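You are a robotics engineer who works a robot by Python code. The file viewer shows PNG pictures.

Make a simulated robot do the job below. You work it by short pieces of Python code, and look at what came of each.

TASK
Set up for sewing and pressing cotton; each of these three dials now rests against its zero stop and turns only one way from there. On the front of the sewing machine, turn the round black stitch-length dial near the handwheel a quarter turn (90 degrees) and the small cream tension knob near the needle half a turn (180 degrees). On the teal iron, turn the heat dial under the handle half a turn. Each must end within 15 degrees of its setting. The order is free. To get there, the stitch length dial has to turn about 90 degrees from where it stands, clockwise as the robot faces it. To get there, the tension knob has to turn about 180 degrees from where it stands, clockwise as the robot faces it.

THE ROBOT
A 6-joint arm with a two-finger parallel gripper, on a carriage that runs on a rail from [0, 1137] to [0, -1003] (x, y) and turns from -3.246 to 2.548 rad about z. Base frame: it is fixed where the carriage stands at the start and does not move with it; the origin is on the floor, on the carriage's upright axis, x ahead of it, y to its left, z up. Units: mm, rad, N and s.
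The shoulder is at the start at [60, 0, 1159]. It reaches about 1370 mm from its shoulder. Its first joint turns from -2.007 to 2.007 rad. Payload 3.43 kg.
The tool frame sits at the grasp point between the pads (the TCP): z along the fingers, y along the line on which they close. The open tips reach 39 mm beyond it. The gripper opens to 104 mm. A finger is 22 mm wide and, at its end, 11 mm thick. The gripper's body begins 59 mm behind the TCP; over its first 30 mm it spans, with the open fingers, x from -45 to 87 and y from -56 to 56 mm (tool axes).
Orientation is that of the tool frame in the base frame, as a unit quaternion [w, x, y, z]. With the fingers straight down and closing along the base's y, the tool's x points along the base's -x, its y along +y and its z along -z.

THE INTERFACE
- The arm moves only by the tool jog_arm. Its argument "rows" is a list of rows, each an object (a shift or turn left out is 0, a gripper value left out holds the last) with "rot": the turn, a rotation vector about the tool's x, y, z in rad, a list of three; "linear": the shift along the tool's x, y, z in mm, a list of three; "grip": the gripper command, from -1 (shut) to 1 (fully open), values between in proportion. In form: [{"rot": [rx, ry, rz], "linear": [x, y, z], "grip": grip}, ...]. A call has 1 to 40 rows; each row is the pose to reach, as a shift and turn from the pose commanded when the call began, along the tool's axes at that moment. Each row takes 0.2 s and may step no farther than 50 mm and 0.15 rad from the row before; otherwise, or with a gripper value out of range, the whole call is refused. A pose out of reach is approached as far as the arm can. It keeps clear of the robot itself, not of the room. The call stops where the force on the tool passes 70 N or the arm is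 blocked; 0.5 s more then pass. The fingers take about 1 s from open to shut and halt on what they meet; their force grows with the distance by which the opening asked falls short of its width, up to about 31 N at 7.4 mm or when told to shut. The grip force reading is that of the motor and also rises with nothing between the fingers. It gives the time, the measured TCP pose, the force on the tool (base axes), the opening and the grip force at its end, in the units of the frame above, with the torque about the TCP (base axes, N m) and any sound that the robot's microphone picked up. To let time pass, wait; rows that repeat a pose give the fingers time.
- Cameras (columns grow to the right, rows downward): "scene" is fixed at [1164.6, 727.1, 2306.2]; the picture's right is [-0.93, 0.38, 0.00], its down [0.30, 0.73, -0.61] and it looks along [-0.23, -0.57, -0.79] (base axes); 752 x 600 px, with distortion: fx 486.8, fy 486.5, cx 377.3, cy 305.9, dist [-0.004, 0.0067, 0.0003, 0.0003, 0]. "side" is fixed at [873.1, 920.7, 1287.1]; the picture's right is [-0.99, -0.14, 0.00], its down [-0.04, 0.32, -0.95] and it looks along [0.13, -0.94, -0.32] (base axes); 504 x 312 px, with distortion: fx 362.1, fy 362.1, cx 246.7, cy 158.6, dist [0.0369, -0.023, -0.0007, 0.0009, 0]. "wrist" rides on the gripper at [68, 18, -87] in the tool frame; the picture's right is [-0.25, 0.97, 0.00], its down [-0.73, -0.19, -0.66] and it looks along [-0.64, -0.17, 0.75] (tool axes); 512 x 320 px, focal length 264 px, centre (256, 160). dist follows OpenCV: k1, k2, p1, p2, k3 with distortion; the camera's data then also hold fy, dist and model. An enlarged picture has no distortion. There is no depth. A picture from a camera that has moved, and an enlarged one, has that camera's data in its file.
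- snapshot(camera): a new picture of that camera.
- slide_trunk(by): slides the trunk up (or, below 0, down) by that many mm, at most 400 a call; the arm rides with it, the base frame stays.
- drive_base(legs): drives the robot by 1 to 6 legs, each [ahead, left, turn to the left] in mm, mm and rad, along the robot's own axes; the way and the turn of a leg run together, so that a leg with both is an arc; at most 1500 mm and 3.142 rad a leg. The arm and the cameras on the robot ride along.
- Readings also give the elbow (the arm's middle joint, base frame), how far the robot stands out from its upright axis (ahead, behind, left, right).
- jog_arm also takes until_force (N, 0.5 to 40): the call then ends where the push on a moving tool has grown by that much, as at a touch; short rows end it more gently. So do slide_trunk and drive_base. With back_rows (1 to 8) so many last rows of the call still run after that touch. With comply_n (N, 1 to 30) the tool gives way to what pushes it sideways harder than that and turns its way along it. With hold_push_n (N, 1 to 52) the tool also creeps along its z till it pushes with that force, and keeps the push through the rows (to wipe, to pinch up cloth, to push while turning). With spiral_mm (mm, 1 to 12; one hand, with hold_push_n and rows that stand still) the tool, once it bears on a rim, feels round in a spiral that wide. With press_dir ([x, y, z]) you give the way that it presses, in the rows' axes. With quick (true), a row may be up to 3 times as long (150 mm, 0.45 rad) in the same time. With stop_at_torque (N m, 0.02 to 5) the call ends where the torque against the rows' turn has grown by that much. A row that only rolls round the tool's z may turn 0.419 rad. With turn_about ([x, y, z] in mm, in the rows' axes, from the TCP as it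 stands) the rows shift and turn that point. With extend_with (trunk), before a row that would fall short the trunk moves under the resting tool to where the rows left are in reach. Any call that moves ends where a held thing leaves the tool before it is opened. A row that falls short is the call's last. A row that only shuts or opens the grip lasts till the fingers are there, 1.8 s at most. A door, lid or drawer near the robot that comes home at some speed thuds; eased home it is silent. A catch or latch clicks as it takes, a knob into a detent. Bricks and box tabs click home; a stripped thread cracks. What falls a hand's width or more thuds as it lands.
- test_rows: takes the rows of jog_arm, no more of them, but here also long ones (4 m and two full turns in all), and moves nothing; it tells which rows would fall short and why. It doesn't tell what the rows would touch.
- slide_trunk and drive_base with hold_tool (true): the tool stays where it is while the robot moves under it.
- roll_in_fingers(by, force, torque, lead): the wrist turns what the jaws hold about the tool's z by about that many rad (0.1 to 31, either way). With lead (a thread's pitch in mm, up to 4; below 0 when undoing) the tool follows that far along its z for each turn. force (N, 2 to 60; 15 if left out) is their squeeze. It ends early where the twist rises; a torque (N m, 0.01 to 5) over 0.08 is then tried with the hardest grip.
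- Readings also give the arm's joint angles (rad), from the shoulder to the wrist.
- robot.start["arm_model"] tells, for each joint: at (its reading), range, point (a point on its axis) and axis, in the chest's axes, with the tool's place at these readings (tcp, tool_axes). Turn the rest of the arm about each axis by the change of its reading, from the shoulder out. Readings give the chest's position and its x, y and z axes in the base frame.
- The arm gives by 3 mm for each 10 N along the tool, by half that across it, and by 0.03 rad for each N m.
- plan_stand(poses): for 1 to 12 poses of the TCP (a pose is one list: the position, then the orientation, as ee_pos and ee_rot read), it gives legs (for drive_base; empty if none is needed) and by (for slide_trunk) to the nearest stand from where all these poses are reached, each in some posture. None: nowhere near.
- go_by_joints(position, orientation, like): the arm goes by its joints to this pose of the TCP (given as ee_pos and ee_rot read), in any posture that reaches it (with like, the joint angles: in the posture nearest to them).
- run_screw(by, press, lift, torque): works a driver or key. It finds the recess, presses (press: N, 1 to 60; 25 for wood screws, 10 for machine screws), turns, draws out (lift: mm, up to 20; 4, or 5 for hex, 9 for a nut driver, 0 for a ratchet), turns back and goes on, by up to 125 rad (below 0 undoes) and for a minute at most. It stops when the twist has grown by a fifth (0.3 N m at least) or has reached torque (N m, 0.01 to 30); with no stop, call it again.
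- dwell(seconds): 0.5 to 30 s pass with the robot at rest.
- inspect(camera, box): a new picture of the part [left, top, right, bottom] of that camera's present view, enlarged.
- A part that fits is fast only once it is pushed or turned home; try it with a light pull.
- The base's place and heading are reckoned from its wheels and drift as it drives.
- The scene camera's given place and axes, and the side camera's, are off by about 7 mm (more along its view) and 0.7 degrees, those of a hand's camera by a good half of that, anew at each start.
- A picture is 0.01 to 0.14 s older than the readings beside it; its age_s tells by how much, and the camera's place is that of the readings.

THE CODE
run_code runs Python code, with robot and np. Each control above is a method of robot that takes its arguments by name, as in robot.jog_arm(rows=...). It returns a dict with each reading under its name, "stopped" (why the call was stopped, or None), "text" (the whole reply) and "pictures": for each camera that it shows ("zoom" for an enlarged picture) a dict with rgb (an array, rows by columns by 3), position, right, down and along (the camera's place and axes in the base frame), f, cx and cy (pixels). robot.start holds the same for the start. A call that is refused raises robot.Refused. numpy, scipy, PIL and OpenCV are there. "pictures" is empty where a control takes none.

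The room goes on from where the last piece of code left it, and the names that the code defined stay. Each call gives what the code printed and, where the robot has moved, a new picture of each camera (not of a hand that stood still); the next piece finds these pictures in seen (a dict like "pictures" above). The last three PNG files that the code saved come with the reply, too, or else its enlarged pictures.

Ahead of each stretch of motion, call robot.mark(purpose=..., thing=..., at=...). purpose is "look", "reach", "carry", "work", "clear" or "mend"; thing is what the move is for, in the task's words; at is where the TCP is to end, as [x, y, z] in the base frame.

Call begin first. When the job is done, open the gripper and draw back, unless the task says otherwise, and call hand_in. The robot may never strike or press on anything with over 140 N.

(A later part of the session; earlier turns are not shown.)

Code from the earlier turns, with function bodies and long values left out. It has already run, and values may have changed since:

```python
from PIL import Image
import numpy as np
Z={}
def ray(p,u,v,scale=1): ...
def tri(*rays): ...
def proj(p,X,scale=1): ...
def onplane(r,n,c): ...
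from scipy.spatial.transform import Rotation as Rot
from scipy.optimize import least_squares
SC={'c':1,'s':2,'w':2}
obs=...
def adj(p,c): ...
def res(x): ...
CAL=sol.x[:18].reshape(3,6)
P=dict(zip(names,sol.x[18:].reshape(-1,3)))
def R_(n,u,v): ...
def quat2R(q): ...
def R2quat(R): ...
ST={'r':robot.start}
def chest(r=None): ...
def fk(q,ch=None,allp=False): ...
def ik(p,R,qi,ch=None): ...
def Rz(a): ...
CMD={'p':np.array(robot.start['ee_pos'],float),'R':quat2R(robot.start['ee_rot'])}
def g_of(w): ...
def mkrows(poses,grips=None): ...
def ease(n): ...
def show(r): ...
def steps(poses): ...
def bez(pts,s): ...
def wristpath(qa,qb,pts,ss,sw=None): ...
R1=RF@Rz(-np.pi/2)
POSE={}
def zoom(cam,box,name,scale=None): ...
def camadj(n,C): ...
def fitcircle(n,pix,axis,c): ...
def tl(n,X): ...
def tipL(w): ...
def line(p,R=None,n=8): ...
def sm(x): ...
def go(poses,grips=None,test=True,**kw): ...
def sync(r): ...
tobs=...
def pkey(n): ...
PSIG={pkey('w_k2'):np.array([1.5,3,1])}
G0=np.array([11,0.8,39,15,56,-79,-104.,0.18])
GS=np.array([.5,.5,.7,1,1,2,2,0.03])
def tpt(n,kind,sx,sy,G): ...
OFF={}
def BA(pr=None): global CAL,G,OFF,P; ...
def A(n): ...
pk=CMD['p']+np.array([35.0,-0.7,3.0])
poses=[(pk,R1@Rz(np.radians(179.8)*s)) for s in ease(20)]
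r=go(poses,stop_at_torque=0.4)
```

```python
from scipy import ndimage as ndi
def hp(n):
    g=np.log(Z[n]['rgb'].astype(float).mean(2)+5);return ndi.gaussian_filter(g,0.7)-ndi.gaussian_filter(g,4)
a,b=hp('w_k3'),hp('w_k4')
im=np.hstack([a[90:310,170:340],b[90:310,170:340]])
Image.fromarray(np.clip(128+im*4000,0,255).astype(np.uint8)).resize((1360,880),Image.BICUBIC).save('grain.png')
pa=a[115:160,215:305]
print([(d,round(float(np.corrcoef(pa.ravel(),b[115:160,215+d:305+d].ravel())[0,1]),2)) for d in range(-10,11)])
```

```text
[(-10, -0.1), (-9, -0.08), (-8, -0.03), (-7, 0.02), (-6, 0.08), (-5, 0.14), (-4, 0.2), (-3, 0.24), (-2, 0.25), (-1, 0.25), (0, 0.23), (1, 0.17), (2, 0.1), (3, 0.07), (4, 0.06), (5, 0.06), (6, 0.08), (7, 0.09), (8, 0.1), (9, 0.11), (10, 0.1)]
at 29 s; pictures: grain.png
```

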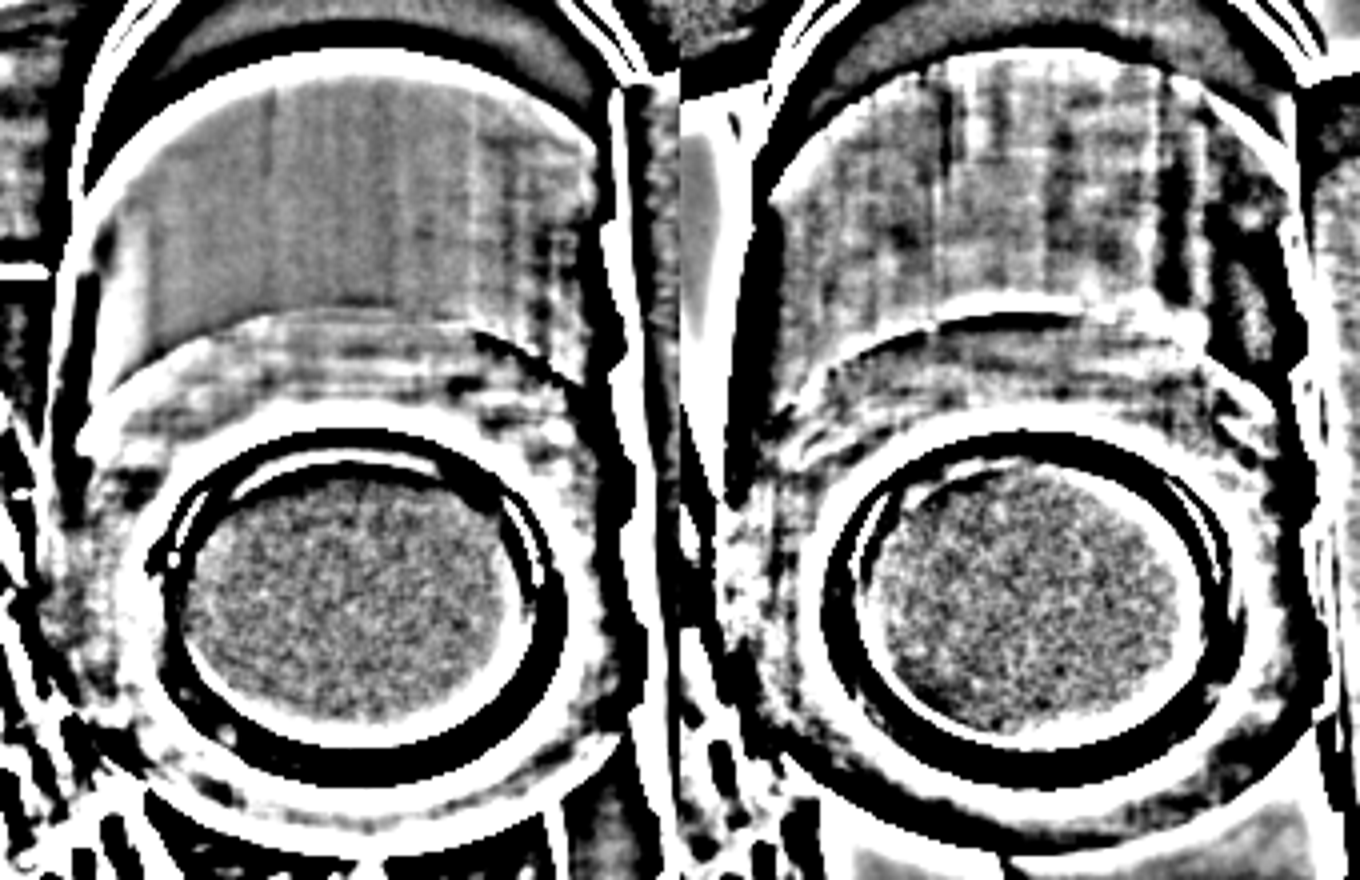

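```python
zoom('scene',[205,105,425,315],'c_board')
zoom('side',[230,65,395,185],'s_board')
zoom('scene',[275,130,305,154],'c_idial')
yd=P['idial'][1]
for nm,q in dict(dialL=(429,305),dialR=(522,305),dialbase=(476,320),dialtopback=(476,289),h_under=(476,228),h_top=(476,158),rear_in=(283,290),rear_out=(200,290),front_in=(617,290),front_out=(703,290),nose=(815,480),heel=(187,470),h_top_rear=(335,150),h_top_front=(630,176)).items():
    print(nm,onplane(R_('s_iron',*q),[0,1,0],yd)-P['idial'].round(1))
for nm,q in dict(b1=(420,107),b2=(411,90)).items(): print(nm,onplane(R_('c_iron',*q),[0,0,1],P['ibtn'][2]))
for nm,q in dict(hr=(200,178),hf=(400,142)).items(): print(nm,onplane(R_('c_iron',*q),[0,0,1],P['idial'][2]+(50 if nm=='hr' else 45)))
print(P['idial'],P['sc1'],P['sc2'],P['sc3'])
```

```text
dialL [21.1  0.  -4.3]
dialR [-19.8   0.   -3. ]
dialbase [  0.    0.  -10.3]
dialtopback [0.9 0.  3.5]
h_under [ 2.8  0.  30.6]
h_top [ 4.9  0.  61.5]
rear_in [86.1  0.   0.3]
rear_out [123.    0.   -0.9]
front_in [-60.8   0.    5.1]
front_out [-98.2   0.    6.3]
nose [-154.2    0.   -77.1]
heel [124.7   0.  -83. ]
h_top_rear [66.8  0.  63.3]
h_top_front [-62.6   0.   55.6]
b1 [  705.2 -1359.    973.9]
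b2 [  704.9 -1375.4   973.9]
hr [  822.  -1364.1   960.5]
hf [  717.7 -1361.7   955.5]
[  760.9409 -1365.7      910.527 ] [  888.4915 -1298.809    828.4955] [  594.052  -1298.4444   828.1838] [  593.4095 -1433.0096   828.0584]
at 29 s; pictures: c_board.png, s_board.png, c_idial.png
```

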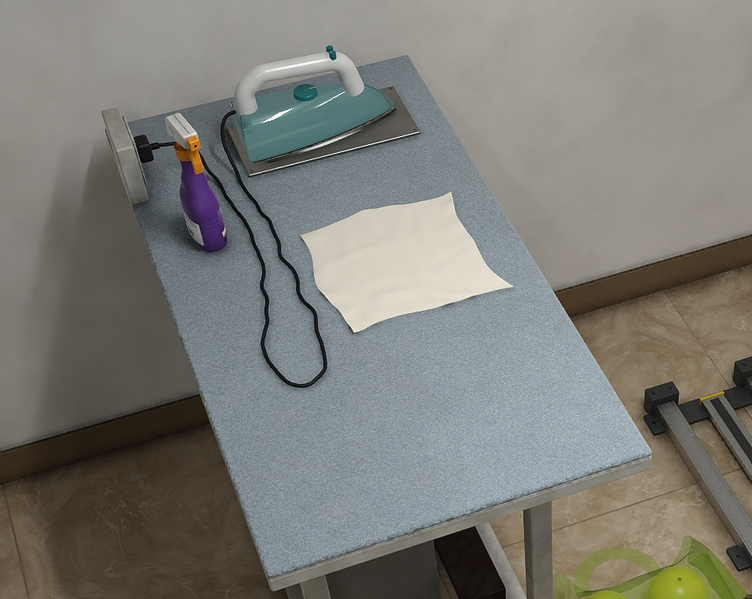

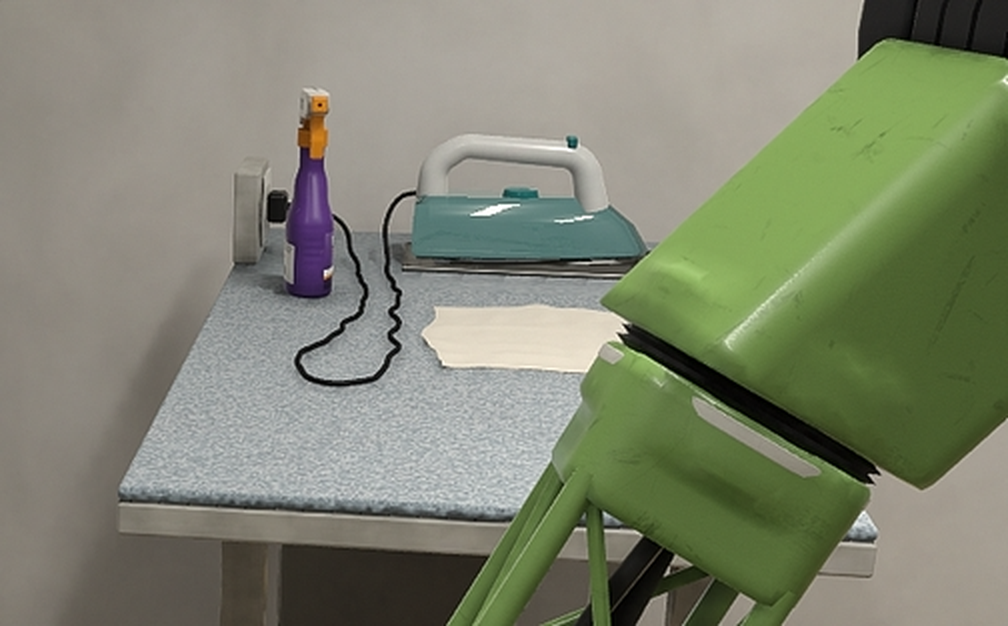

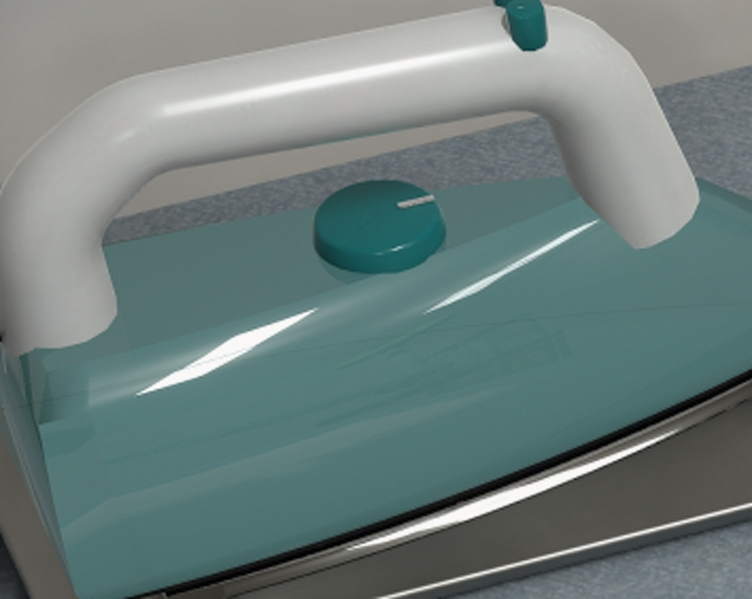

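```python
print('bottle',onplane(R_('c_board',209,238),[0,0,1],822),tri(R_('c_board',194,144),R_('s_board',319,104)))
print('board',[onplane(R_('c_board',*q),[0,0,1],822) for q in [(268,577),(650,452),(408,56)]])
PHI=np.radians(10)
def Ri(psi,phi=None):
    phi=PHI if phi is None else phi
    z=np.array([0,-np.cos(phi),-np.sin(phi)]);x=np.array([0,-np.sin(phi),np.cos(phi)])
    return Rz(psi)@np.array([x,np.cross(z,x),z]).T
D=np.array([761,-1366,910.5])
def ipose(psi,back=0,up=0):
    R=Ri(psi);return D+[0,0,6+up]-R[:,2]*24+Rz(psi)@[0,back,0],R
for yc,h in [(-1000,0),(-900,-.2),(-750,-.4),(-650,-.5),(-550,-.6)]:
    ch=(np.array([0,yc,980.]),Rz(h));print(yc,h)
    for psi,b in [(-.63,0),(0,0),(.63,0),(0,100)]:
        q,ok=ik(*ipose(psi,b),[0,.9,0,1.7,1.2,-1.4,2.3],ch);print('   ',psi,b,q.round(2),ok)
```

```text
bottle [  998.7 -1164.2   822. ] (array([  989.9, -1111.2,  1036.5]), [0.4, 0.4])
board [array([1098.1, -450.2,  822. ]), array([ 532.4, -452.5,  822. ]), array([  527.6, -1527.1,   822. ])]
-1000 0
    -0.63 0 [ 0.21  0.96  0.    1.67  2.02 -1.62  2.68] True
    0 0 [ 0.18  0.86  0.    2.03  1.43 -1.36  2.89] True
    0.63 0 [ 0.3   0.82  0.    2.31  0.64 -1.38  3.13] False
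    0 100 [ 0.04  0.86  0.    2.06  1.57 -1.39  2.91] True
-900 -0.2
    -0.63 0 [ 0.1   0.98  0.    1.61  1.94 -1.59  2.62] True
    0 0 [ 0.1   0.88  0.    1.98  1.33 -1.32  2.86] True
    0.63 0 [ 0.24  0.83  0.    2.23  0.51 -1.33  3.1 ] False
    0 100 [-0.03  0.86  0.    2.03  1.45 -1.36  2.89] True
-750 -0.4
    -0.63 0 [ 0.05  1.03  0.    1.45  1.82 -1.54  2.49] True
    0 0 [ 0.07  0.91  0.    1.84  1.2  -1.24  2.78] True
    0.63 0 [ 0.22  0.86  0.    2.07  0.34 -1.19  3.07] False
    0 100 [-0.05  0.89  0.    1.94  1.29 -1.3   2.83] True
-650 -0.5
    -0.63 0 [ 0.03  1.09  0.    1.3   1.76 -1.51  2.39] True
    0 0 [ 0.07  0.95  0.    1.72  1.13 -1.16  2.7 ] True
    0.63 0 [ 0.22  0.89  0.    1.93  0.25 -1.08  3.06] False
    0 100 [-0.04  0.91  0.    1.84  1.2  -1.24  2.77] True
-550 -0.6
    -0.63 0 [ 0.01  1.16  0.    1.1   1.72 -1.48  2.25] True
    0 0 [ 0.06  1.    0.    1.56  1.09 -1.07  2.62] True
    0.63 0 [ 0.2   0.94  0.    1.76  0.17 -0.95  3.07] False
    0 100 [-0.04  0.95  0.    1.72  1.14 -1.16  2.7 ] True
at 29 s; pictures: none, as the robot has not moved
```

```python
for yc,h in [(-900,-.2),(-750,-.4),(-600,-.55),(-450,-.65)]:
    for zc in (980,750):
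        ch=(np.array([0,yc,zc*1.]),Rz(h))
        print(yc,h,zc,[ik(*ipose(np.radians(a)),[0,.9,0,1.7,1.2,-1.4,2.3],ch)[0][[0,4,5,6]].round(2) for a in (-28,32)])
for yc,h in [(-950,0),(-900,-.2),(-800,-.3)]:
    ch=(np.array([0,yc,980.]),Rz(h));print(yc,h)
    for a,b in [(-28,60),(-28,0),(0,0),(34,0)]:
        q,ok=ik(*ipose(np.radians(a),b),[0,.9,0,1.7,-1.7,1.4,-.3],ch);print('   ',a,b,q.round(2),ok,fk(q,ch,True)[2][5].round(0))
# wrist housing size from the start pictures
print('hub',tri(R_('s_grip',470,5),R_('c_grip',380,262)),[onplane(R_('s_grip',*q),[0,1,0],240) for q in [(372,5),(571,5),(470,95)]])
print('bottle',[onplane(R_('s_board',*q),[0,1,0],-1150) for q in [(287,240),(333,240),(331,205),(324,165),(328,140),(329,100)]])
```

```text
-900 -0.2 980 [array([ 0.09,  1.82, -1.51,  2.66]), array([ 0.22,  0.61, -1.32,  3.09])]
-900 -0.2 750 [array([ 0.09,  1.83, -1.59,  2.35]), array([ 0.22,  0.72, -0.99,  2.81])]
-750 -0.4 980 [array([ 0.04,  1.71, -1.45,  2.54]), array([ 0.19,  0.44, -1.19,  3.04])]
-750 -0.4 750 [array([ 0.04,  1.74, -1.5 ,  2.25]), array([ 0.19,  0.55, -0.86,  2.84])]
-600 -0.55 980 [array([ 0.02,  1.63, -1.39,  2.39]), array([ 0.19,  0.32, -1.02,  3.02])]
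-600 -0.55 750 [array([ 0.02,  1.68, -1.41,  2.1 ]), array([ 0.19,  0.42, -0.71,  2.87])]
-450 -0.65 980 [array([ 0.03,  1.6 , -1.31,  2.16]), array([ 0.21,  0.21, -0.82,  3.02])]
-450 -0.65 750 [array([ 0.03,  1.67, -1.33,  1.88]), array([ 0.21,  0.31, -0.53,  2.9 ])]
-950 0
    -28 60 [ 0.18  0.96  0.    1.68 -1.22  1.56 -0.48] True [  899. -1106.   958.]
    -28 0 [ 0.25  0.95  0.    1.72 -1.28  1.52 -0.46] True [  871. -1159.   958.]
    0 0 [ 0.25  0.87  0.    2.   -1.77  1.34 -0.27] True [  761. -1131.   958.]
    34 0 [ 0.37  0.82  0.    2.26 -2.53  1.35 -0.03] True [  630. -1171.   958.]
-900 -0.2
    -28 60 [ 0.03  0.97  0.    1.66 -1.26  1.55 -0.5 ] True [  899. -1106.   958.]
    -28 0 [ 0.09  0.95  0.    1.69 -1.32  1.51 -0.49] True [  871. -1159.   958.]
    0 0 [ 0.1   0.88  0.    1.98 -1.81  1.32 -0.28] True [  761. -1131.   958.]
    34 0 [ 0.23  0.83  0.    2.22 -2.58  1.32 -0.05] True [  630. -1171.   958.]
-800 -0.3
    -28 60 [ 0.03  0.99  0.    1.58 -1.34  1.51 -0.56] True [  899. -1106.   958.]
    -28 0 [ 0.1   0.98  0.    1.6  -1.4   1.47 -0.56] True [  871. -1159.   958.]
    0 0 [ 0.12  0.9   0.    1.89 -1.91  1.27 -0.34] True [  761. -1131.   958.]
    34 0 [ 0.25  0.85  0.    2.12 -2.7   1.24 -0.08] True [  630. -1171.   958.]
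hub (array([ 958.5,  236.8, 1346.9]), [1.8, 1.8]) [array([1001.2,  240. , 1346.3]), array([ 917.9,  240. , 1346.1]), array([ 959.3,  240. , 1311.2])]
bottle [array([ 1022.7, -1150. ,   882.2]), array([  971.9, -1150. ,   884. ]), array([  975.6, -1150. ,   922.6]), array([  984.8, -1150. ,   966.1]), array([  981.4, -1150. ,   993.3]), array([  981.9, -1150. ,  1036.1])]
at 29 s; pictures: none, as the robot has not moved
```

```python
zoom('scene',[360,215,620,440],'c_floor')
sc=adj(robot.start['pictures']['scene'],CAL[0])
print('basket',[onplane(ray(sc,*q),[0,0,1],z) for q,z in [((428,292),100),((448,325),100),((476,370),300),((450,430),50)]])
print('base rim',[onplane(ray(sc,*q),[0,0,1],200) for q in [(495,375),(603,395)]])
chF=(np.array([0,-975,830.]),np.eye(3))
for a,b in [(-15,65),(-28,0),(0,0),(33,0)]:
    q,ok=ik(*ipose(np.radians(a),b),[0,.9,0,1.7,1.2,-1.4,2.3],chF);pts=fk(q,chF,True)[2];print(a,b,q.round(2),ok,pts[3].round(0),pts[5].round(0))
qF,_=ik(*ipose(np.radians(-15),65,8),[0,.9,0,1.7,1.2,-1.4,2.3],chF)
pT,RT=fk(qF);print(pT)
Rk=CMD['R'];qn=np.array(ST['r']['joint angles'])
wk=CMD['p']-Rk[:,2]*214.5;wT=pT-RT[:,2]*214.5
ss=ease(30);poses=[]
for s in ss:
    t=float(sm((s-0.1)/0.9))*0.5+0.5*float(np.clip((s-0.1)/0.9,0,1))
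    R=Rz(np.radians(-105)*t)@Rot.from_rotvec([0,PHI*t,0]).as_matrix()@Rk@Rz(np.radians(90.2)*t)
    w=bez([wk,wk+[-90,0,0],wk+[-110,0,30],wk+[-100,-120,220],wT],s)
    poses.append((w+R[:,2]*214.5,R))
print(Rot.from_matrix(poses[-1][1].T@RT).magnitude(),steps(poses))
q=qn
for p,R in poses:
    q,ok=ik(p,R,q);print((p+26*R[:,2]).round(0),q.round(2),ok)
print(robot.test_rows(rows=mkrows(poses))['text'])
```

```text
basket [array([ 230.8, -788.1,  100. ]), array([ 232.7, -536.4,  100. ]), array([ 315.8, -142.7,  300. ]), array([491.8,  -9.9,  50. ])]
base rim [array([ 202.3, -125.8,  200. ]), array([-212. ,  166.2,  200. ])]
-15 65 [ 0.13  0.72  0.    1.83  1.78 -1.5   2.56] True [  548. -1038.  1316.] [  839. -1076.   958.]
-28 0 [ 0.22  0.77  0.    1.71  1.89 -1.59  2.51] True [  561. -1088.  1293.] [  871. -1159.   958.]
0 0 [ 0.22  0.67  0.    1.99  1.46 -1.31  2.65] True [  512. -1076.  1344.] [  761. -1131.   958.]
33 0 [ 0.33  0.58  0.    2.24  0.73 -1.15  2.93] True [  456. -1109.  1381.] [  633. -1169.   958.]
[ 783.7809 -205.9064 1078.3892]
0.0001414212937525116 (np.float64(45.452675077909184), 0.17405547593684997)
[1160.  398.  863.] [-0.33  1.12  0.    1.5   0.38 -1.08  1.38] True
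[1156.  398.  863.] [-0.34  1.12  0.    1.51  0.38 -1.09  1.38] True
[1151.  398.  863.] [-0.34  1.11  0.    1.53  0.38 -1.1   1.39] True
[1144.  398.  863.] [-0.34  1.11  0.    1.54  0.38 -1.11  1.39] True
[1137.  398.  864.] [-0.34  1.1   0.    1.57  0.38 -1.12  1.4 ] True
[1128.  397.  865.] [-0.35  1.09  0.    1.59  0.39 -1.14  1.4 ] True
[1119.  387.  867.] [-0.35  1.08  0.    1.61  0.43 -1.16  1.42] True
[1109.  373.  869.] [-0.35  1.07  0.    1.64  0.49 -1.18  1.45] True
[1098.  356.  872.] [-0.35  1.06  0.    1.66  0.55 -1.19  1.49] True
[1086.  334.  877.] [-0.35  1.04  0.    1.69  0.64 -1.21  1.53] True
[1073.  308.  883.] [-0.35  1.03  0.    1.72  0.73 -1.23  1.59] True
[1057.  278.  891.] [-0.34  1.01  0.    1.74  0.83 -1.25  1.65] True
[1039.  245.  901.] [-0.34  0.99  0.    1.76  0.94 -1.28  1.72] True
[1019.  210.  913.] [-0.32  0.96  0.    1.79  1.05 -1.3   1.8 ] True
[996. 173. 927.] [-0.31  0.94  0.    1.81  1.16 -1.32  1.88] True
[970. 136. 942.] [-0.29  0.91  0.    1.83  1.27 -1.35  1.97] True
[944.  99. 958.] [-0.26  0.88  0.    1.84  1.37 -1.37  2.05] True
[918.  62. 975.] [-0.23  0.85  0.    1.86  1.46 -1.4   2.13] True
[892.  27. 991.] [-0.2   0.82  0.    1.87  1.54 -1.42  2.21] True
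[ 869.   -7. 1007.] [-0.17  0.8   0.    1.88  1.61 -1.44  2.28] True
[ 848.  -40. 1021.] [-0.13  0.78  0.    1.88  1.67 -1.46  2.35] True
[ 830.  -72. 1034.] [-0.09  0.76  0.    1.88  1.71 -1.48  2.4 ] True
[ 815. -102. 1046.] [-0.05  0.74  0.    1.88  1.74 -1.49  2.45] True
[ 803. -131. 1055.] [-0.01  0.73  0.    1.87  1.76 -1.5   2.48] True
[ 794. -158. 1062.] [ 0.03  0.72  0.    1.86  1.78 -1.5   2.51] True
[ 787. -182. 1067.] [ 0.06  0.72  0.    1.85  1.78 -1.5   2.53] True
[ 782. -202. 1070.] [ 0.09  0.72  0.    1.84  1.78 -1.5   2.54] True
[ 779. -217. 1072.] [ 0.11  0.72  0.    1.84  1.78 -1.5   2.54] True
[ 778. -227. 1074.] [ 0.12  0.72  0.    1.83  1.78 -1.5   2.55] True
[ 777. -231. 1074.] [ 0.13  0.72  0.    1.83  1.78 -1.5   2.55] True
every row is in reach
at 29 s; pictures: scene, wrist, side, c_floor.png
```

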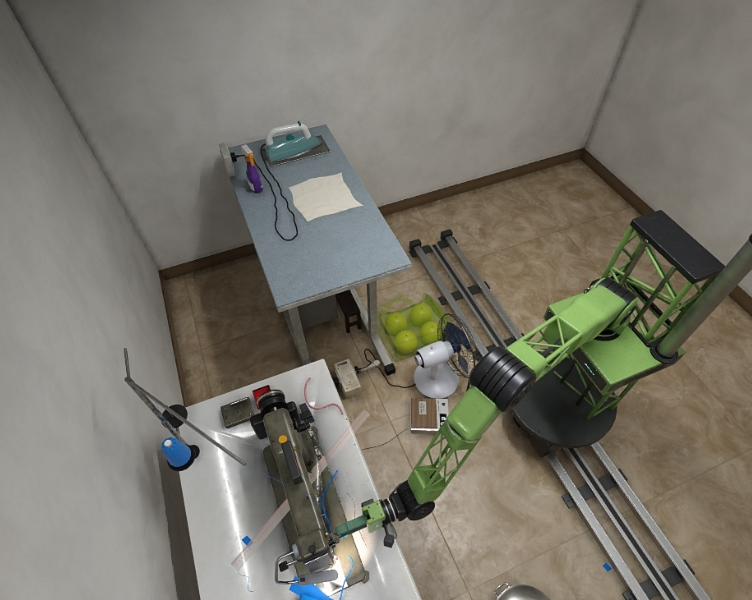

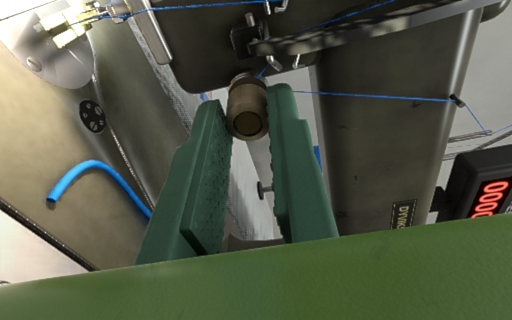

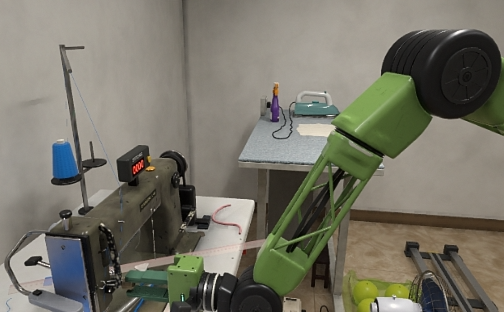

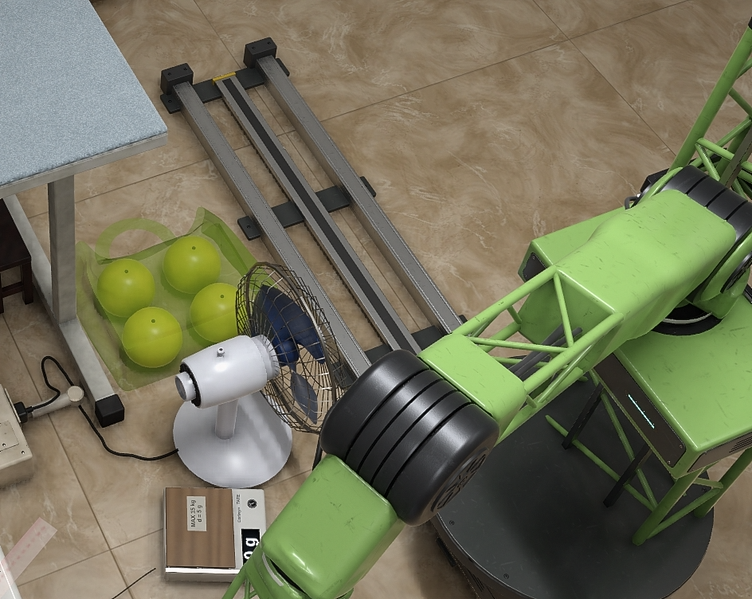

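```python
def trap(n,a=0.25):
    t=(np.arange(n)+.5)/n;v=np.minimum(1,np.minimum(t,1-t)/a);return np.cumsum(v)/v.sum()
poses=[]
for s in trap(30,0.17):
    t=float(sm((s-0.1)/0.9))*0.5+0.5*float(np.clip((s-0.1)/0.9,0,1))
    R=Rz(np.radians(-105)*t)@Rot.from_rotvec([0,PHI*t,0]).as_matrix()@Rk@Rz(np.radians(90.2)*t)
    w=bez([wk,wk+[-90,0,0],wk+[-110,0,30],wk+[-100,-120,220],wT],s)
    poses.append((w+R[:,2]*214.5,R))
print(steps(poses));assert steps(poses)[1]<.15
robot.mark(purpose='clear',thing='tension knob',at=pT.round(0).tolist())
r=go([(pk,Rk)],[30])
r=go(poses,[30]*7+[56]*23)
zoom('side',[340,225,480,312],'s_floor')
zoom('scene',[370,275,500,410],'c_floor2')
zoom('side',[105,245,195,301],'s_k5')
```

```text
(np.float64(38.200971277029836), 0.14080283768236634)
{'stopped': None, 'time': 30.2, 'ee_pos': [1134.1, 399.8, 862.9], 'ee_rot': [0.501, 0.501, 0.502, 0.497], 'contact_force': [-0.3, -0.9, 0.5], 'ft_torque': [-0.01, 0.02, -0.01], 'grip_width': 29.5, 'grip_force': 0.1, 'joint angles': [-0.337, 1.119, 0.0, 1.501, 0.389, -1.079, 1.375], 'chest position': [-0.3, 99.4, 979.8]}
err [-0.9  1.3 -0.1] [-0.0015  0.005  -0.003 ]
{'stopped': None, 'time': 36.5, 'ee_pos': [781.5, -206.4, 1078.0], 'ee_rot': [-0.509, -0.466, 0.609, -0.391], 'contact_force': [0.4, 0.5, 0.7], 'ft_torque': [-0.01, 0.01, 0.0], 'grip_width': 55.5, 'grip_force': 0.0, 'joint angles': [0.129, 0.714, 0.0, 1.833, 1.78, -1.499, 2.552], 'chest position': [-0.4, 99.4, 979.8]}
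err [-2.3 -0.5 -0.4] [ 0.0019 -0.0024 -0.0011]
at 37 s; pictures: scene, wrist, side, s_floor.png, c_floor2.png, s_k5.png
```

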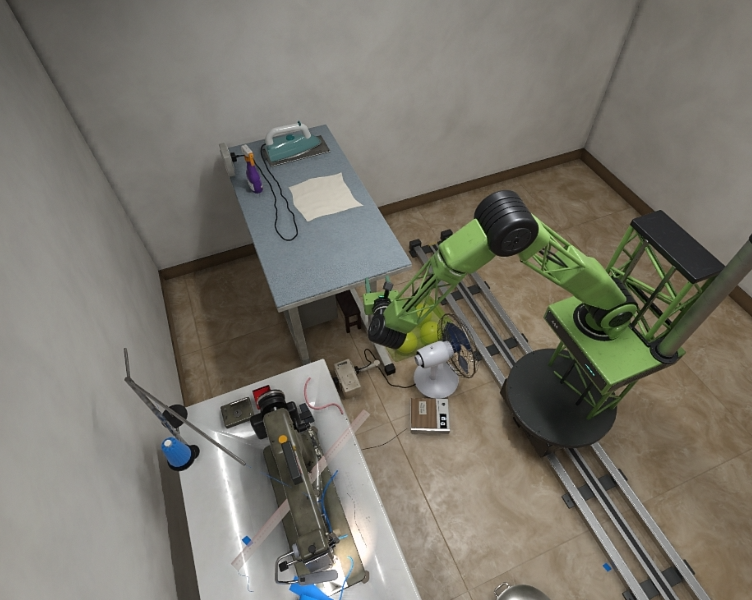

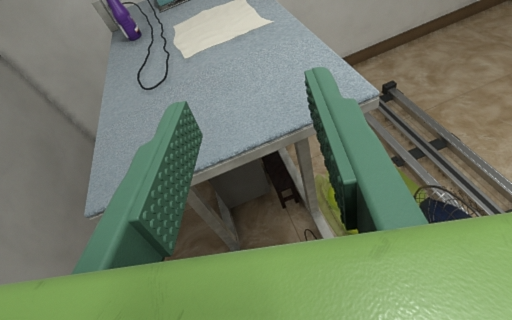

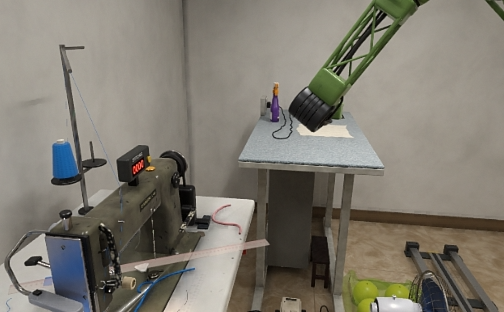

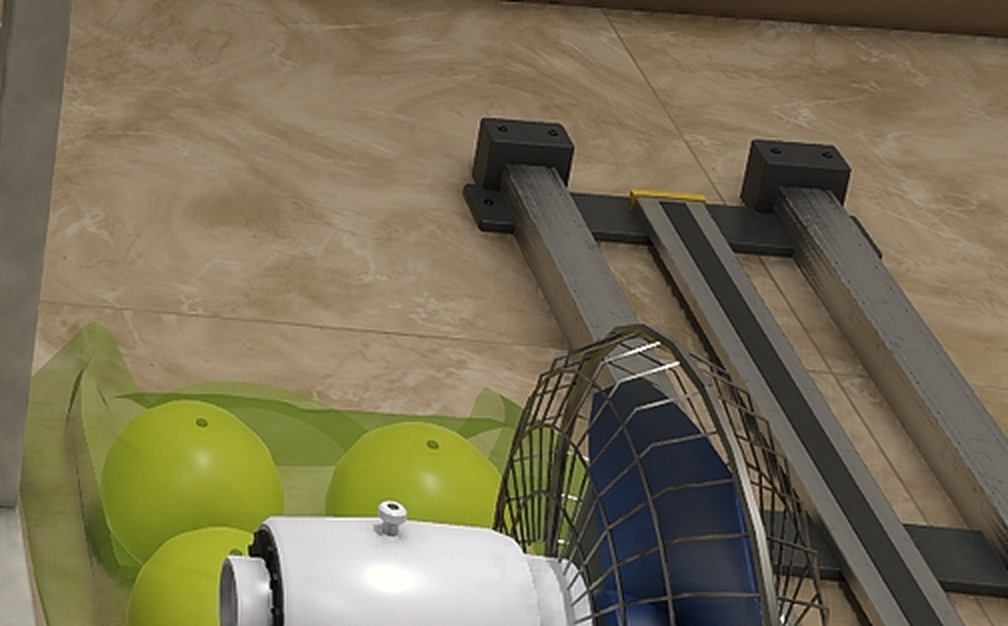

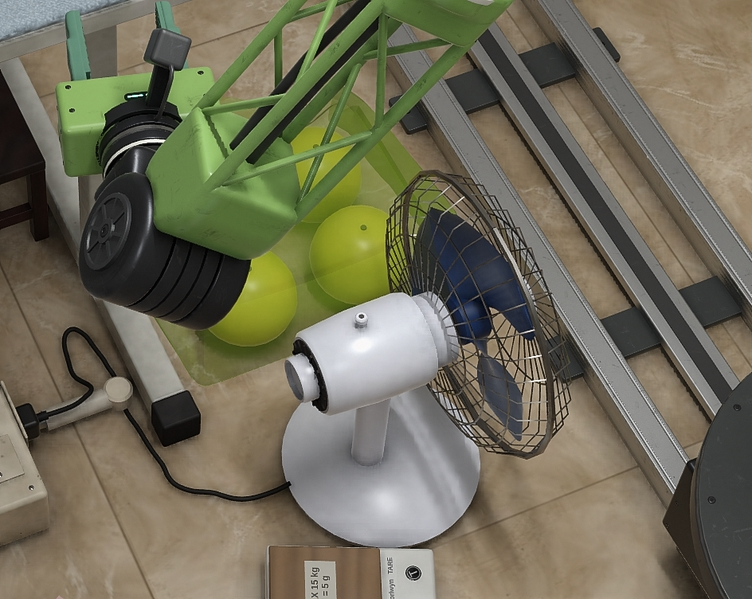

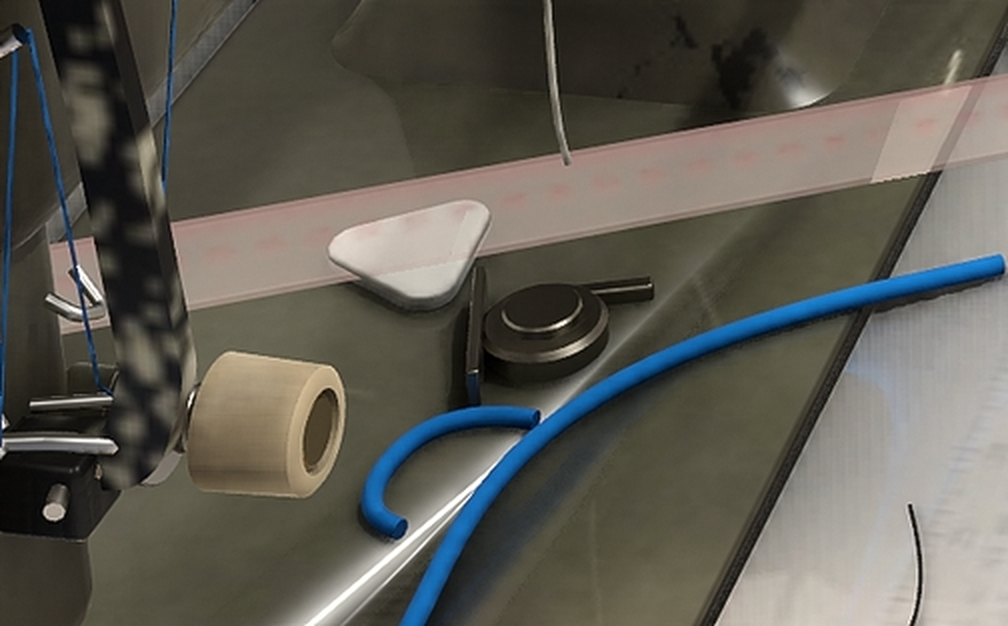

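```python
k,e=tri(R_('s_floor',392,507),R_('c_floor2',361,317));print('fan knob',k,e)
print('fan back',tri(R_('s_floor',228,592),R_('c_floor2',295,378)))
print('balls',tri(R_('s_floor',432,444),R_('c_floor',194,248)),tri(R_('s_floor',202,423),R_('c_floor',126,273)))
print('bag corner',tri(R_('s_floor',486,389),R_('c_floor',200,208)))
for z in (k[2]-60,):
    print('cage',[onplane(R_('c_floor2',*q),[0,0,1],z) for q in [(430,172),(530,457),(570,380),(545,280),(505,212)]])
print('bag edge',[onplane(R_('c_floor2',*q),[0,0,1],z) for z in (0,60,120) for q in [(362,103),(440,200)]])
zoom('scene',[480,300,660,470],'c_base')
```

```text
fan knob [ 464.1 -317.7  342. ] [0.5, 0.5]
fan back (array([ 544.7, -306.1,  285.5]), [1.1, 1.1])
balls (array([ 322. , -688.5,  113.5]), [1.1, 1.1]) (array([ 479.2, -684.2,  115.8]), [0.6, 0.6])
bag corner (array([ 251.7, -801.3,   83.2]), [2.0, 2.0])
cage [array([ 280.4, -495.7,  282. ]), array([ 356.2, -124.6,  282. ]), array([ 270.6, -189.9,  282. ]), array([ 231.8, -313.2,  282. ]), array([ 228. , -412.1,  282. ])]
bag edge [array([ 188.4, -804.8,    0. ]), array([ 166.6, -621.1,    0. ]), array([ 213.7, -764.8,   60. ]), array([ 192.5, -586. ,   60. ]), array([ 239.1, -724.9,  120. ]), array([ 218.4, -550.8,  120. ])]
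at 37 s; pictures: c_base.png
```

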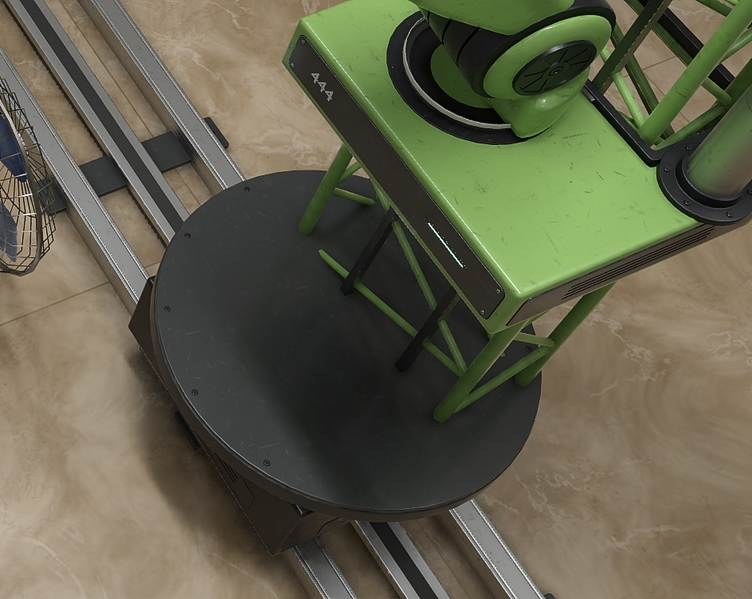

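```python
for z in (150,200,250): print(z,fitcircle('c_base',[(156,295),(290,170),(541,380),(400,513),(215,196),(200,425),(300,497),(490,478)],2,z))
print('carriage corners',[onplane(R_('c_base',*q),[0,0,1],z) for q,z in [((150,277),160),((128,325),50),((275,555),50),((300,515),160)]])
back=np.array([544.7,-306.1,285.5]);ax=np.array([464.1,-317.7,285.5])-back;ax/=np.linalg.norm(ax);la=np.cross([0,0,1],ax)
from PIL import ImageDraw
for n in ('s_floor','c_floor2'):
    im=Image.open(n+'.png').convert('RGB');d=ImageDraw.Draw(im)
    for t,rr,col in [(212,158,'red'),(245,125,'yellow'),(255,40,'cyan')]:
        C=np.array([back+ax*t+rr*(np.cos(a)*la+np.sin(a)*np.array([0,0,1])) for a in np.linspace(0,2*np.pi,60)])
        d.line([tuple(x) for x in proj(A(n),C,SC[n[0]])],fill=col,width=1);print(t,rr,C[:,0].min().round())
    im.save(n+'_o.png')
```

```text
150 (array([-60.46,  68.78, 259.11]), array([-3. ,  2.7,  1.1,  0.1, -1.7,  2.1,  2.3, -3.5]))
200 (array([-32.08,  84.09, 253.08]), array([-3. ,  2.7,  1.1,  0.1, -1.6,  2. ,  2.2, -3.4]))
250 (array([ -3.74,  99.41, 247.08]), array([-2.9,  2.6,  1. ,  0.1, -1.6,  2. ,  2.1, -3.4]))
carriage corners [array([ 145.5, -103.5,  160. ]), array([164.3, -91.2,  50. ]), array([161.8, 276.7,  50. ]), array([151.3, 267.2, 160. ])]
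212 158 312.0
245 125 284.0
255 40 287.0
212 158 312.0
245 125 284.0
255 40 287.0
at 37 s; pictures: s_floor_o.png, c_floor2_o.png
```

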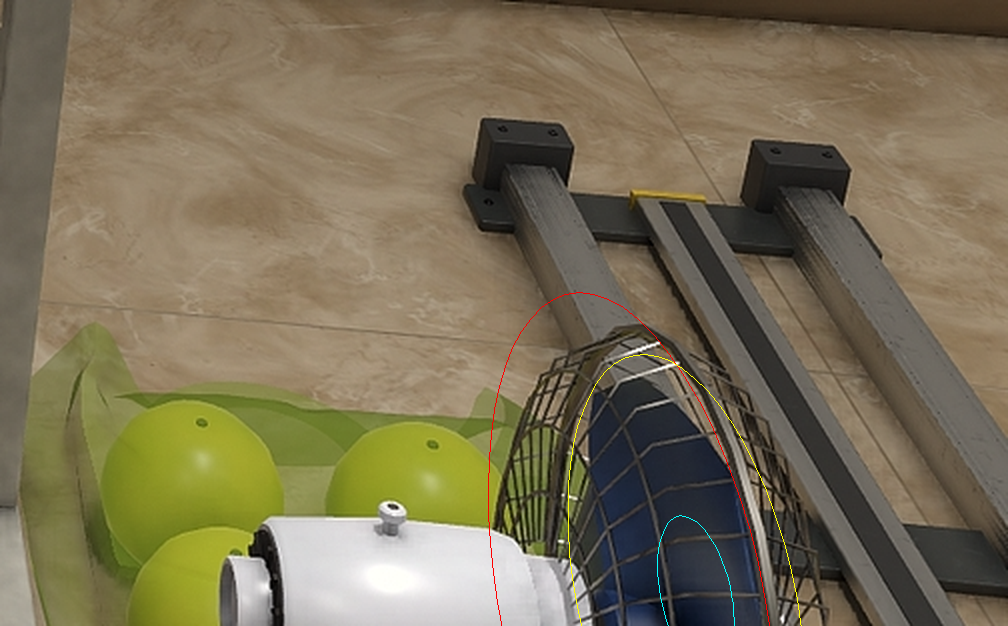

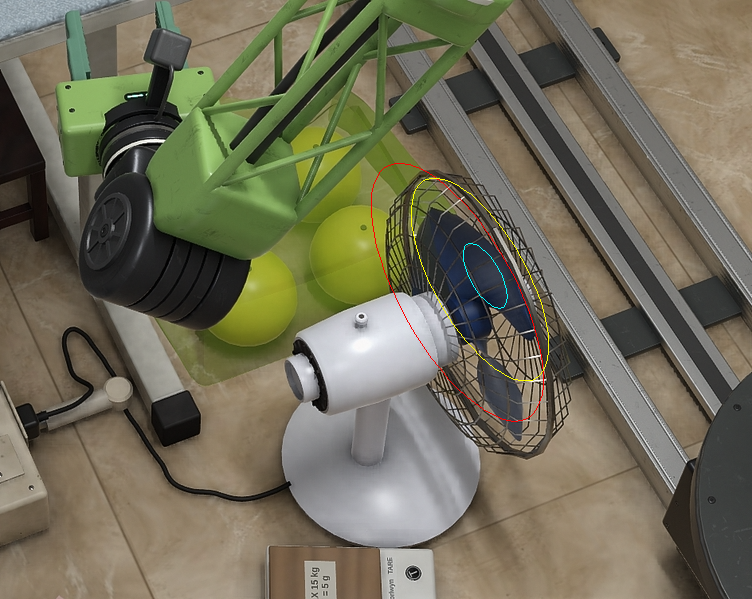

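```python
ring={'c_floor2':[(430,172),(465,185),(500,232),(530,295),(548,355),(553,410),(545,445),(528,457)],'s_floor':[(635,326),(665,340),(715,420),(745,500),(770,600),(600,345),(570,400),(555,480)]}
front={'c_floor2':[(505,212),(545,278),(562,335),(571,380),(568,415)],'s_floor':[(725,372),(770,430),(812,545),(828,612)]}
def circ(x,t,rr):
    ax=np.array([-np.cos(x[3]),np.sin(x[3]),0]);la=np.cross([0,0,1],ax);a=np.linspace(0,2*np.pi,3000)[:,None]
    return x[:3]+ax*t+rr*(np.cos(a)*la+np.sin(a)*np.array([0,0,1]))
def f(x):
    r=[(x[2]-285)/2]
    for S_,t,rr in [(ring,0,x[4]),(front,x[5],x[6])]:
        for n in S_:
            U=proj(A(n),circ(x,t,rr),SC[n[0]])
            r+=[np.linalg.norm(U-q,axis=1).min() for q in S_[n]]
    return r
s=least_squares(f,[320,-306,285,0.01,160,30,135],diff_step=1e-2);print(s.x.round(2),np.abs(s.fun).max(),circ(s.x,s.x[5],s.x[6])[:,0].min())
```

```text
[ 322.37 -309.89  272.5    -0.01  165.71   30.32  152.91] 6.249676771101377 291.2058794774562
at 37 s; pictures: none, as the robot has not moved
```

```python
robot.mark(purpose='reach',thing='heat dial of the iron',at=ipose(np.radians(-28))[0].round(0).tolist())
r=robot.drive_base(legs=[[0,-1074,0]]);print(r['text'])
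dP=np.array(r['ee_pos'])-np.array(ST['r']['ee_pos']);sync(r)
zoom('wrist',[150,50,390,200],'w_i0')
zoom('scene',[240,95,360,191],'c_i0')
zoom('side',[260,60,370,129],'s_i0')
```

```text
time: 42.5
ee_pos: [780.8, -1292.9, 1077.9]
ee_rot: [-0.51, -0.464, 0.61, -0.389]
contact_force: [0.2, 0.4, 0.1]
ft_torque: [0.03, 0.0, -0.03]
grip_width: 55.5
grip_force: 0.0
joint angles: [0.129, 0.714, 0.0, 1.833, 1.778, -1.499, 2.55]
elbow: [542.7, -1054.6, 1471.9]
trunk travel left (down, up): [-595.0, 395.0]
robot x, y, heading: [0.1, -986.0, -0.008]
stands out: [906.0, 281.0, 2351.0, 345.0]
chest position: [0.3, -982.7, 979.3]
chest axes: [[1.0, -0.0075, 0.0001], [0.0075, 1.0, 0.0], [-0.0001, 0.0, 1.0]]
at 43 s; pictures: scene, wrist, side, w_i0.png, c_i0.png, s_i0.png
```

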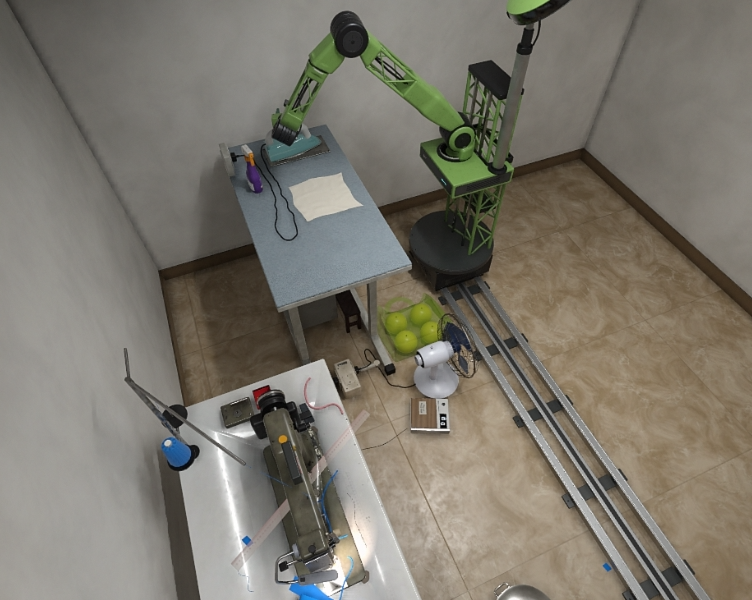

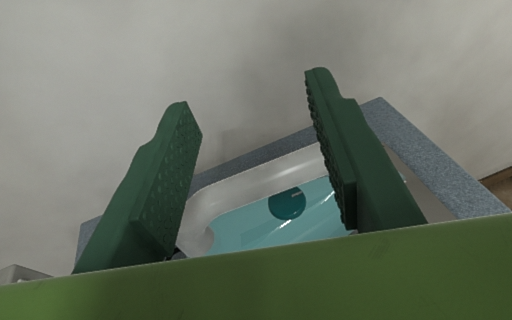

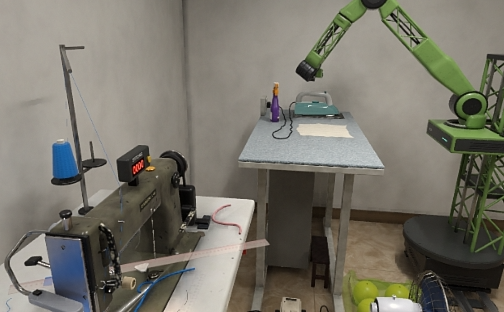

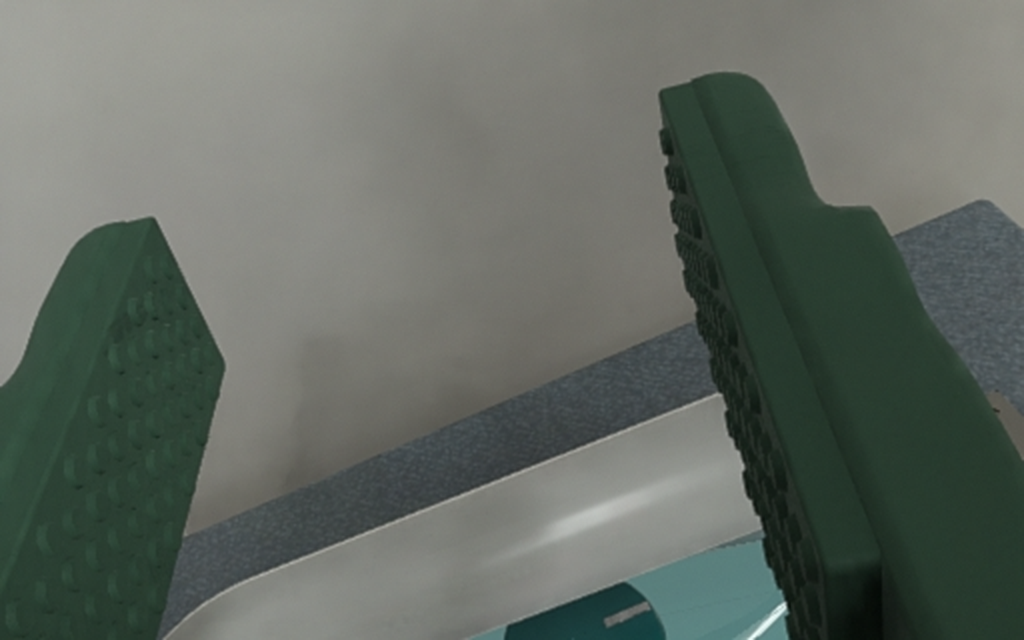

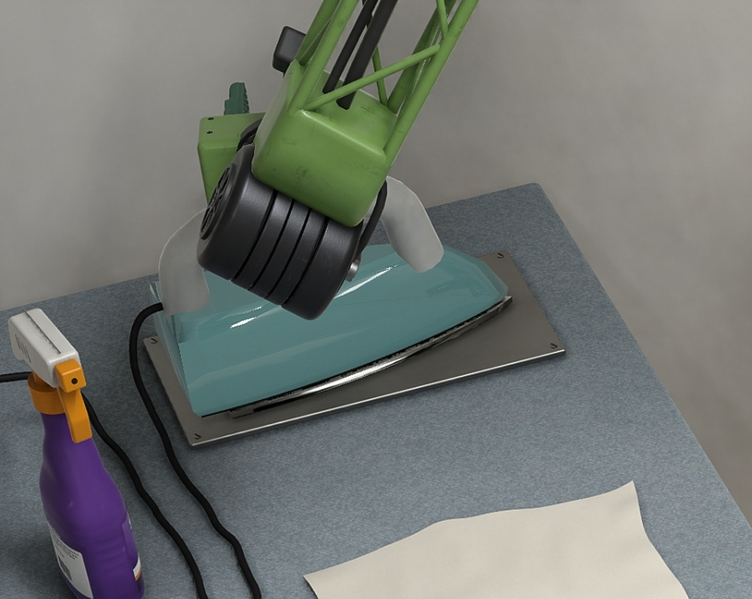

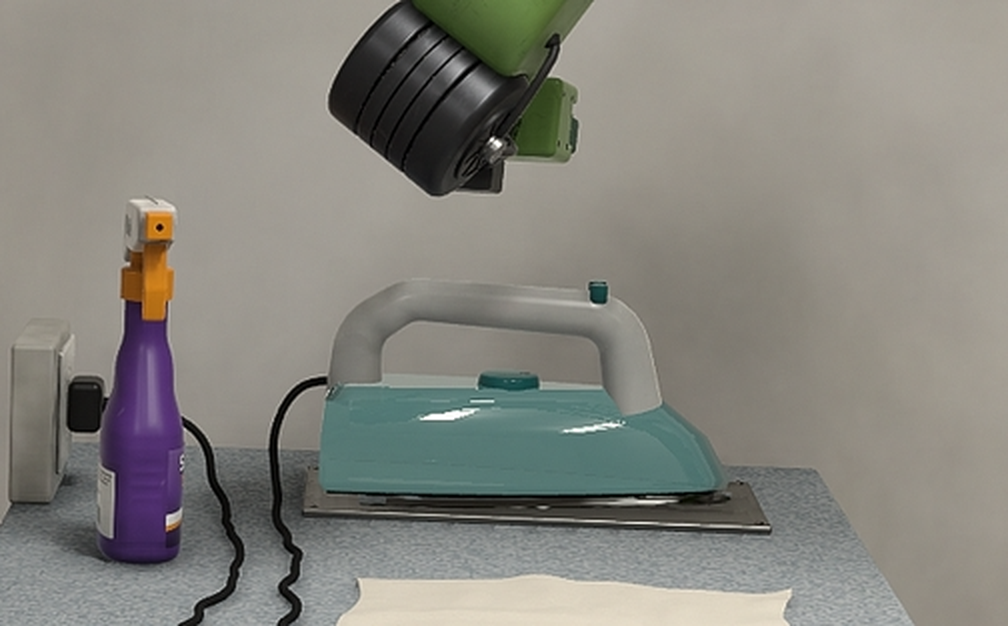

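```python
zoom('wrist',[245,175,335,231],'w_i0b')
for z in (900,910,920):
    print(z,onplane(R_('w_i0',606,622),[0,0,1],z),onplane(R_('w_i0',649,606),[0,0,1],z))
print(onplane(R_('w_i0',985,199),[0,0,1],822),P['tc'],onplane(R_('w_i0',190,538),[0,0,1],822))
print('tips',[(CMD['p']+CMD['R']@[0,s*40,31]).round(0) for s in (-1,1)])
```

```text
900 [  756.1 -1369.2   900. ] [  744.3 -1368.6   900. ]
910 [  757.1 -1363.2   910. ] [  745.7 -1362.7   910. ]
920 [  758.  -1357.3   920. ] [  747.1 -1356.7   920. ]
[  535.1 -1528.5   822. ] [  528.8858 -1529.7244   821.6331] [  884.1 -1526.    822. ]
tips [array([  811., -1333.,  1072.]), array([  734., -1312.,  1072.])]
at 43 s; pictures: w_i0b.png
```

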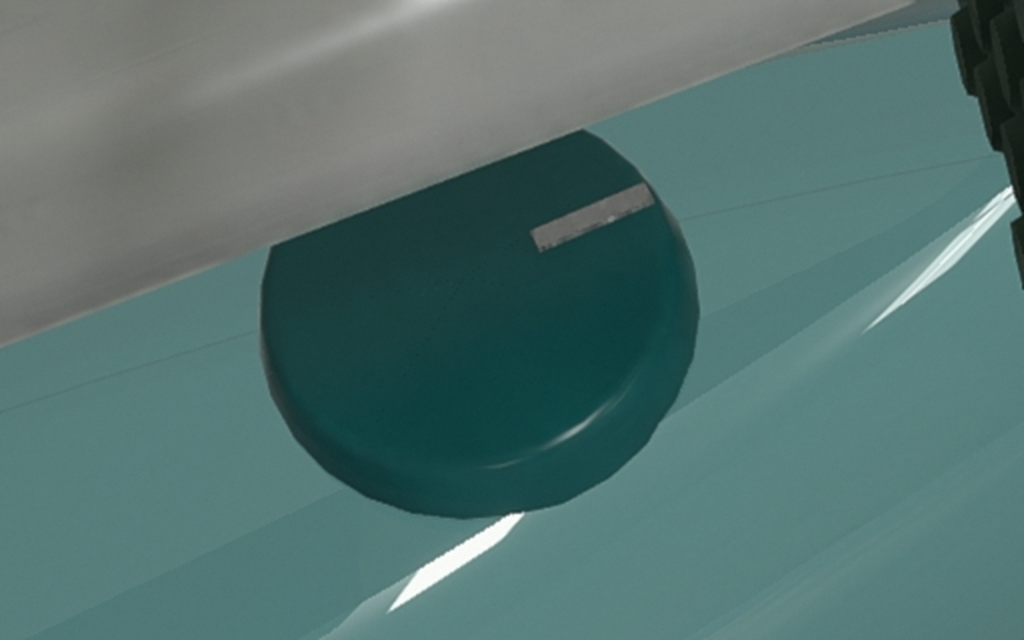

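```python
wc=CMD['p']-CMD['R'][:,2]*214.5
chk=onplane(R_('s_i0',428,98),[0,1,0],wc[1]);print('wrist',wc.round(1),'seen',chk)
assert abs(chk[2]-wc[2])<10
robot.mark(purpose='reach',thing='heat dial of the iron',at=[775,-1342,920])
r=robot.slide_trunk(by=-148);sync(r);show(r)
zoom('wrist',[160,10,350,129],'w_i1')
zoom('scene',[240,95,360,191],'c_i1')
zoom('side',[260,60,370,129],'s_i1')
```

```text
wrist [  836.9 -1089.3  1115.7] seen [  832.8 -1089.3  1117.2]
{'stopped': None, 'time': 44.9, 'ee_pos': [779.6, -1293.6, 931.0], 'ee_rot': [-0.51, -0.464, 0.61, -0.389], 'contact_force': [-0.9, -0.4, -0.4], 'ft_torque': [0.02, 0.01, 0.0], 'grip_width': 55.5, 'grip_force': 0.0, 'joint angles': [0.129, 0.714, 0.0, 1.833, 1.778, -1.499, 2.552], 'chest position': [0.3, -984.1, 831.4]}
at 45 s; pictures: scene, wrist, side, w_i1.png, c_i1.png, s_i1.png
```

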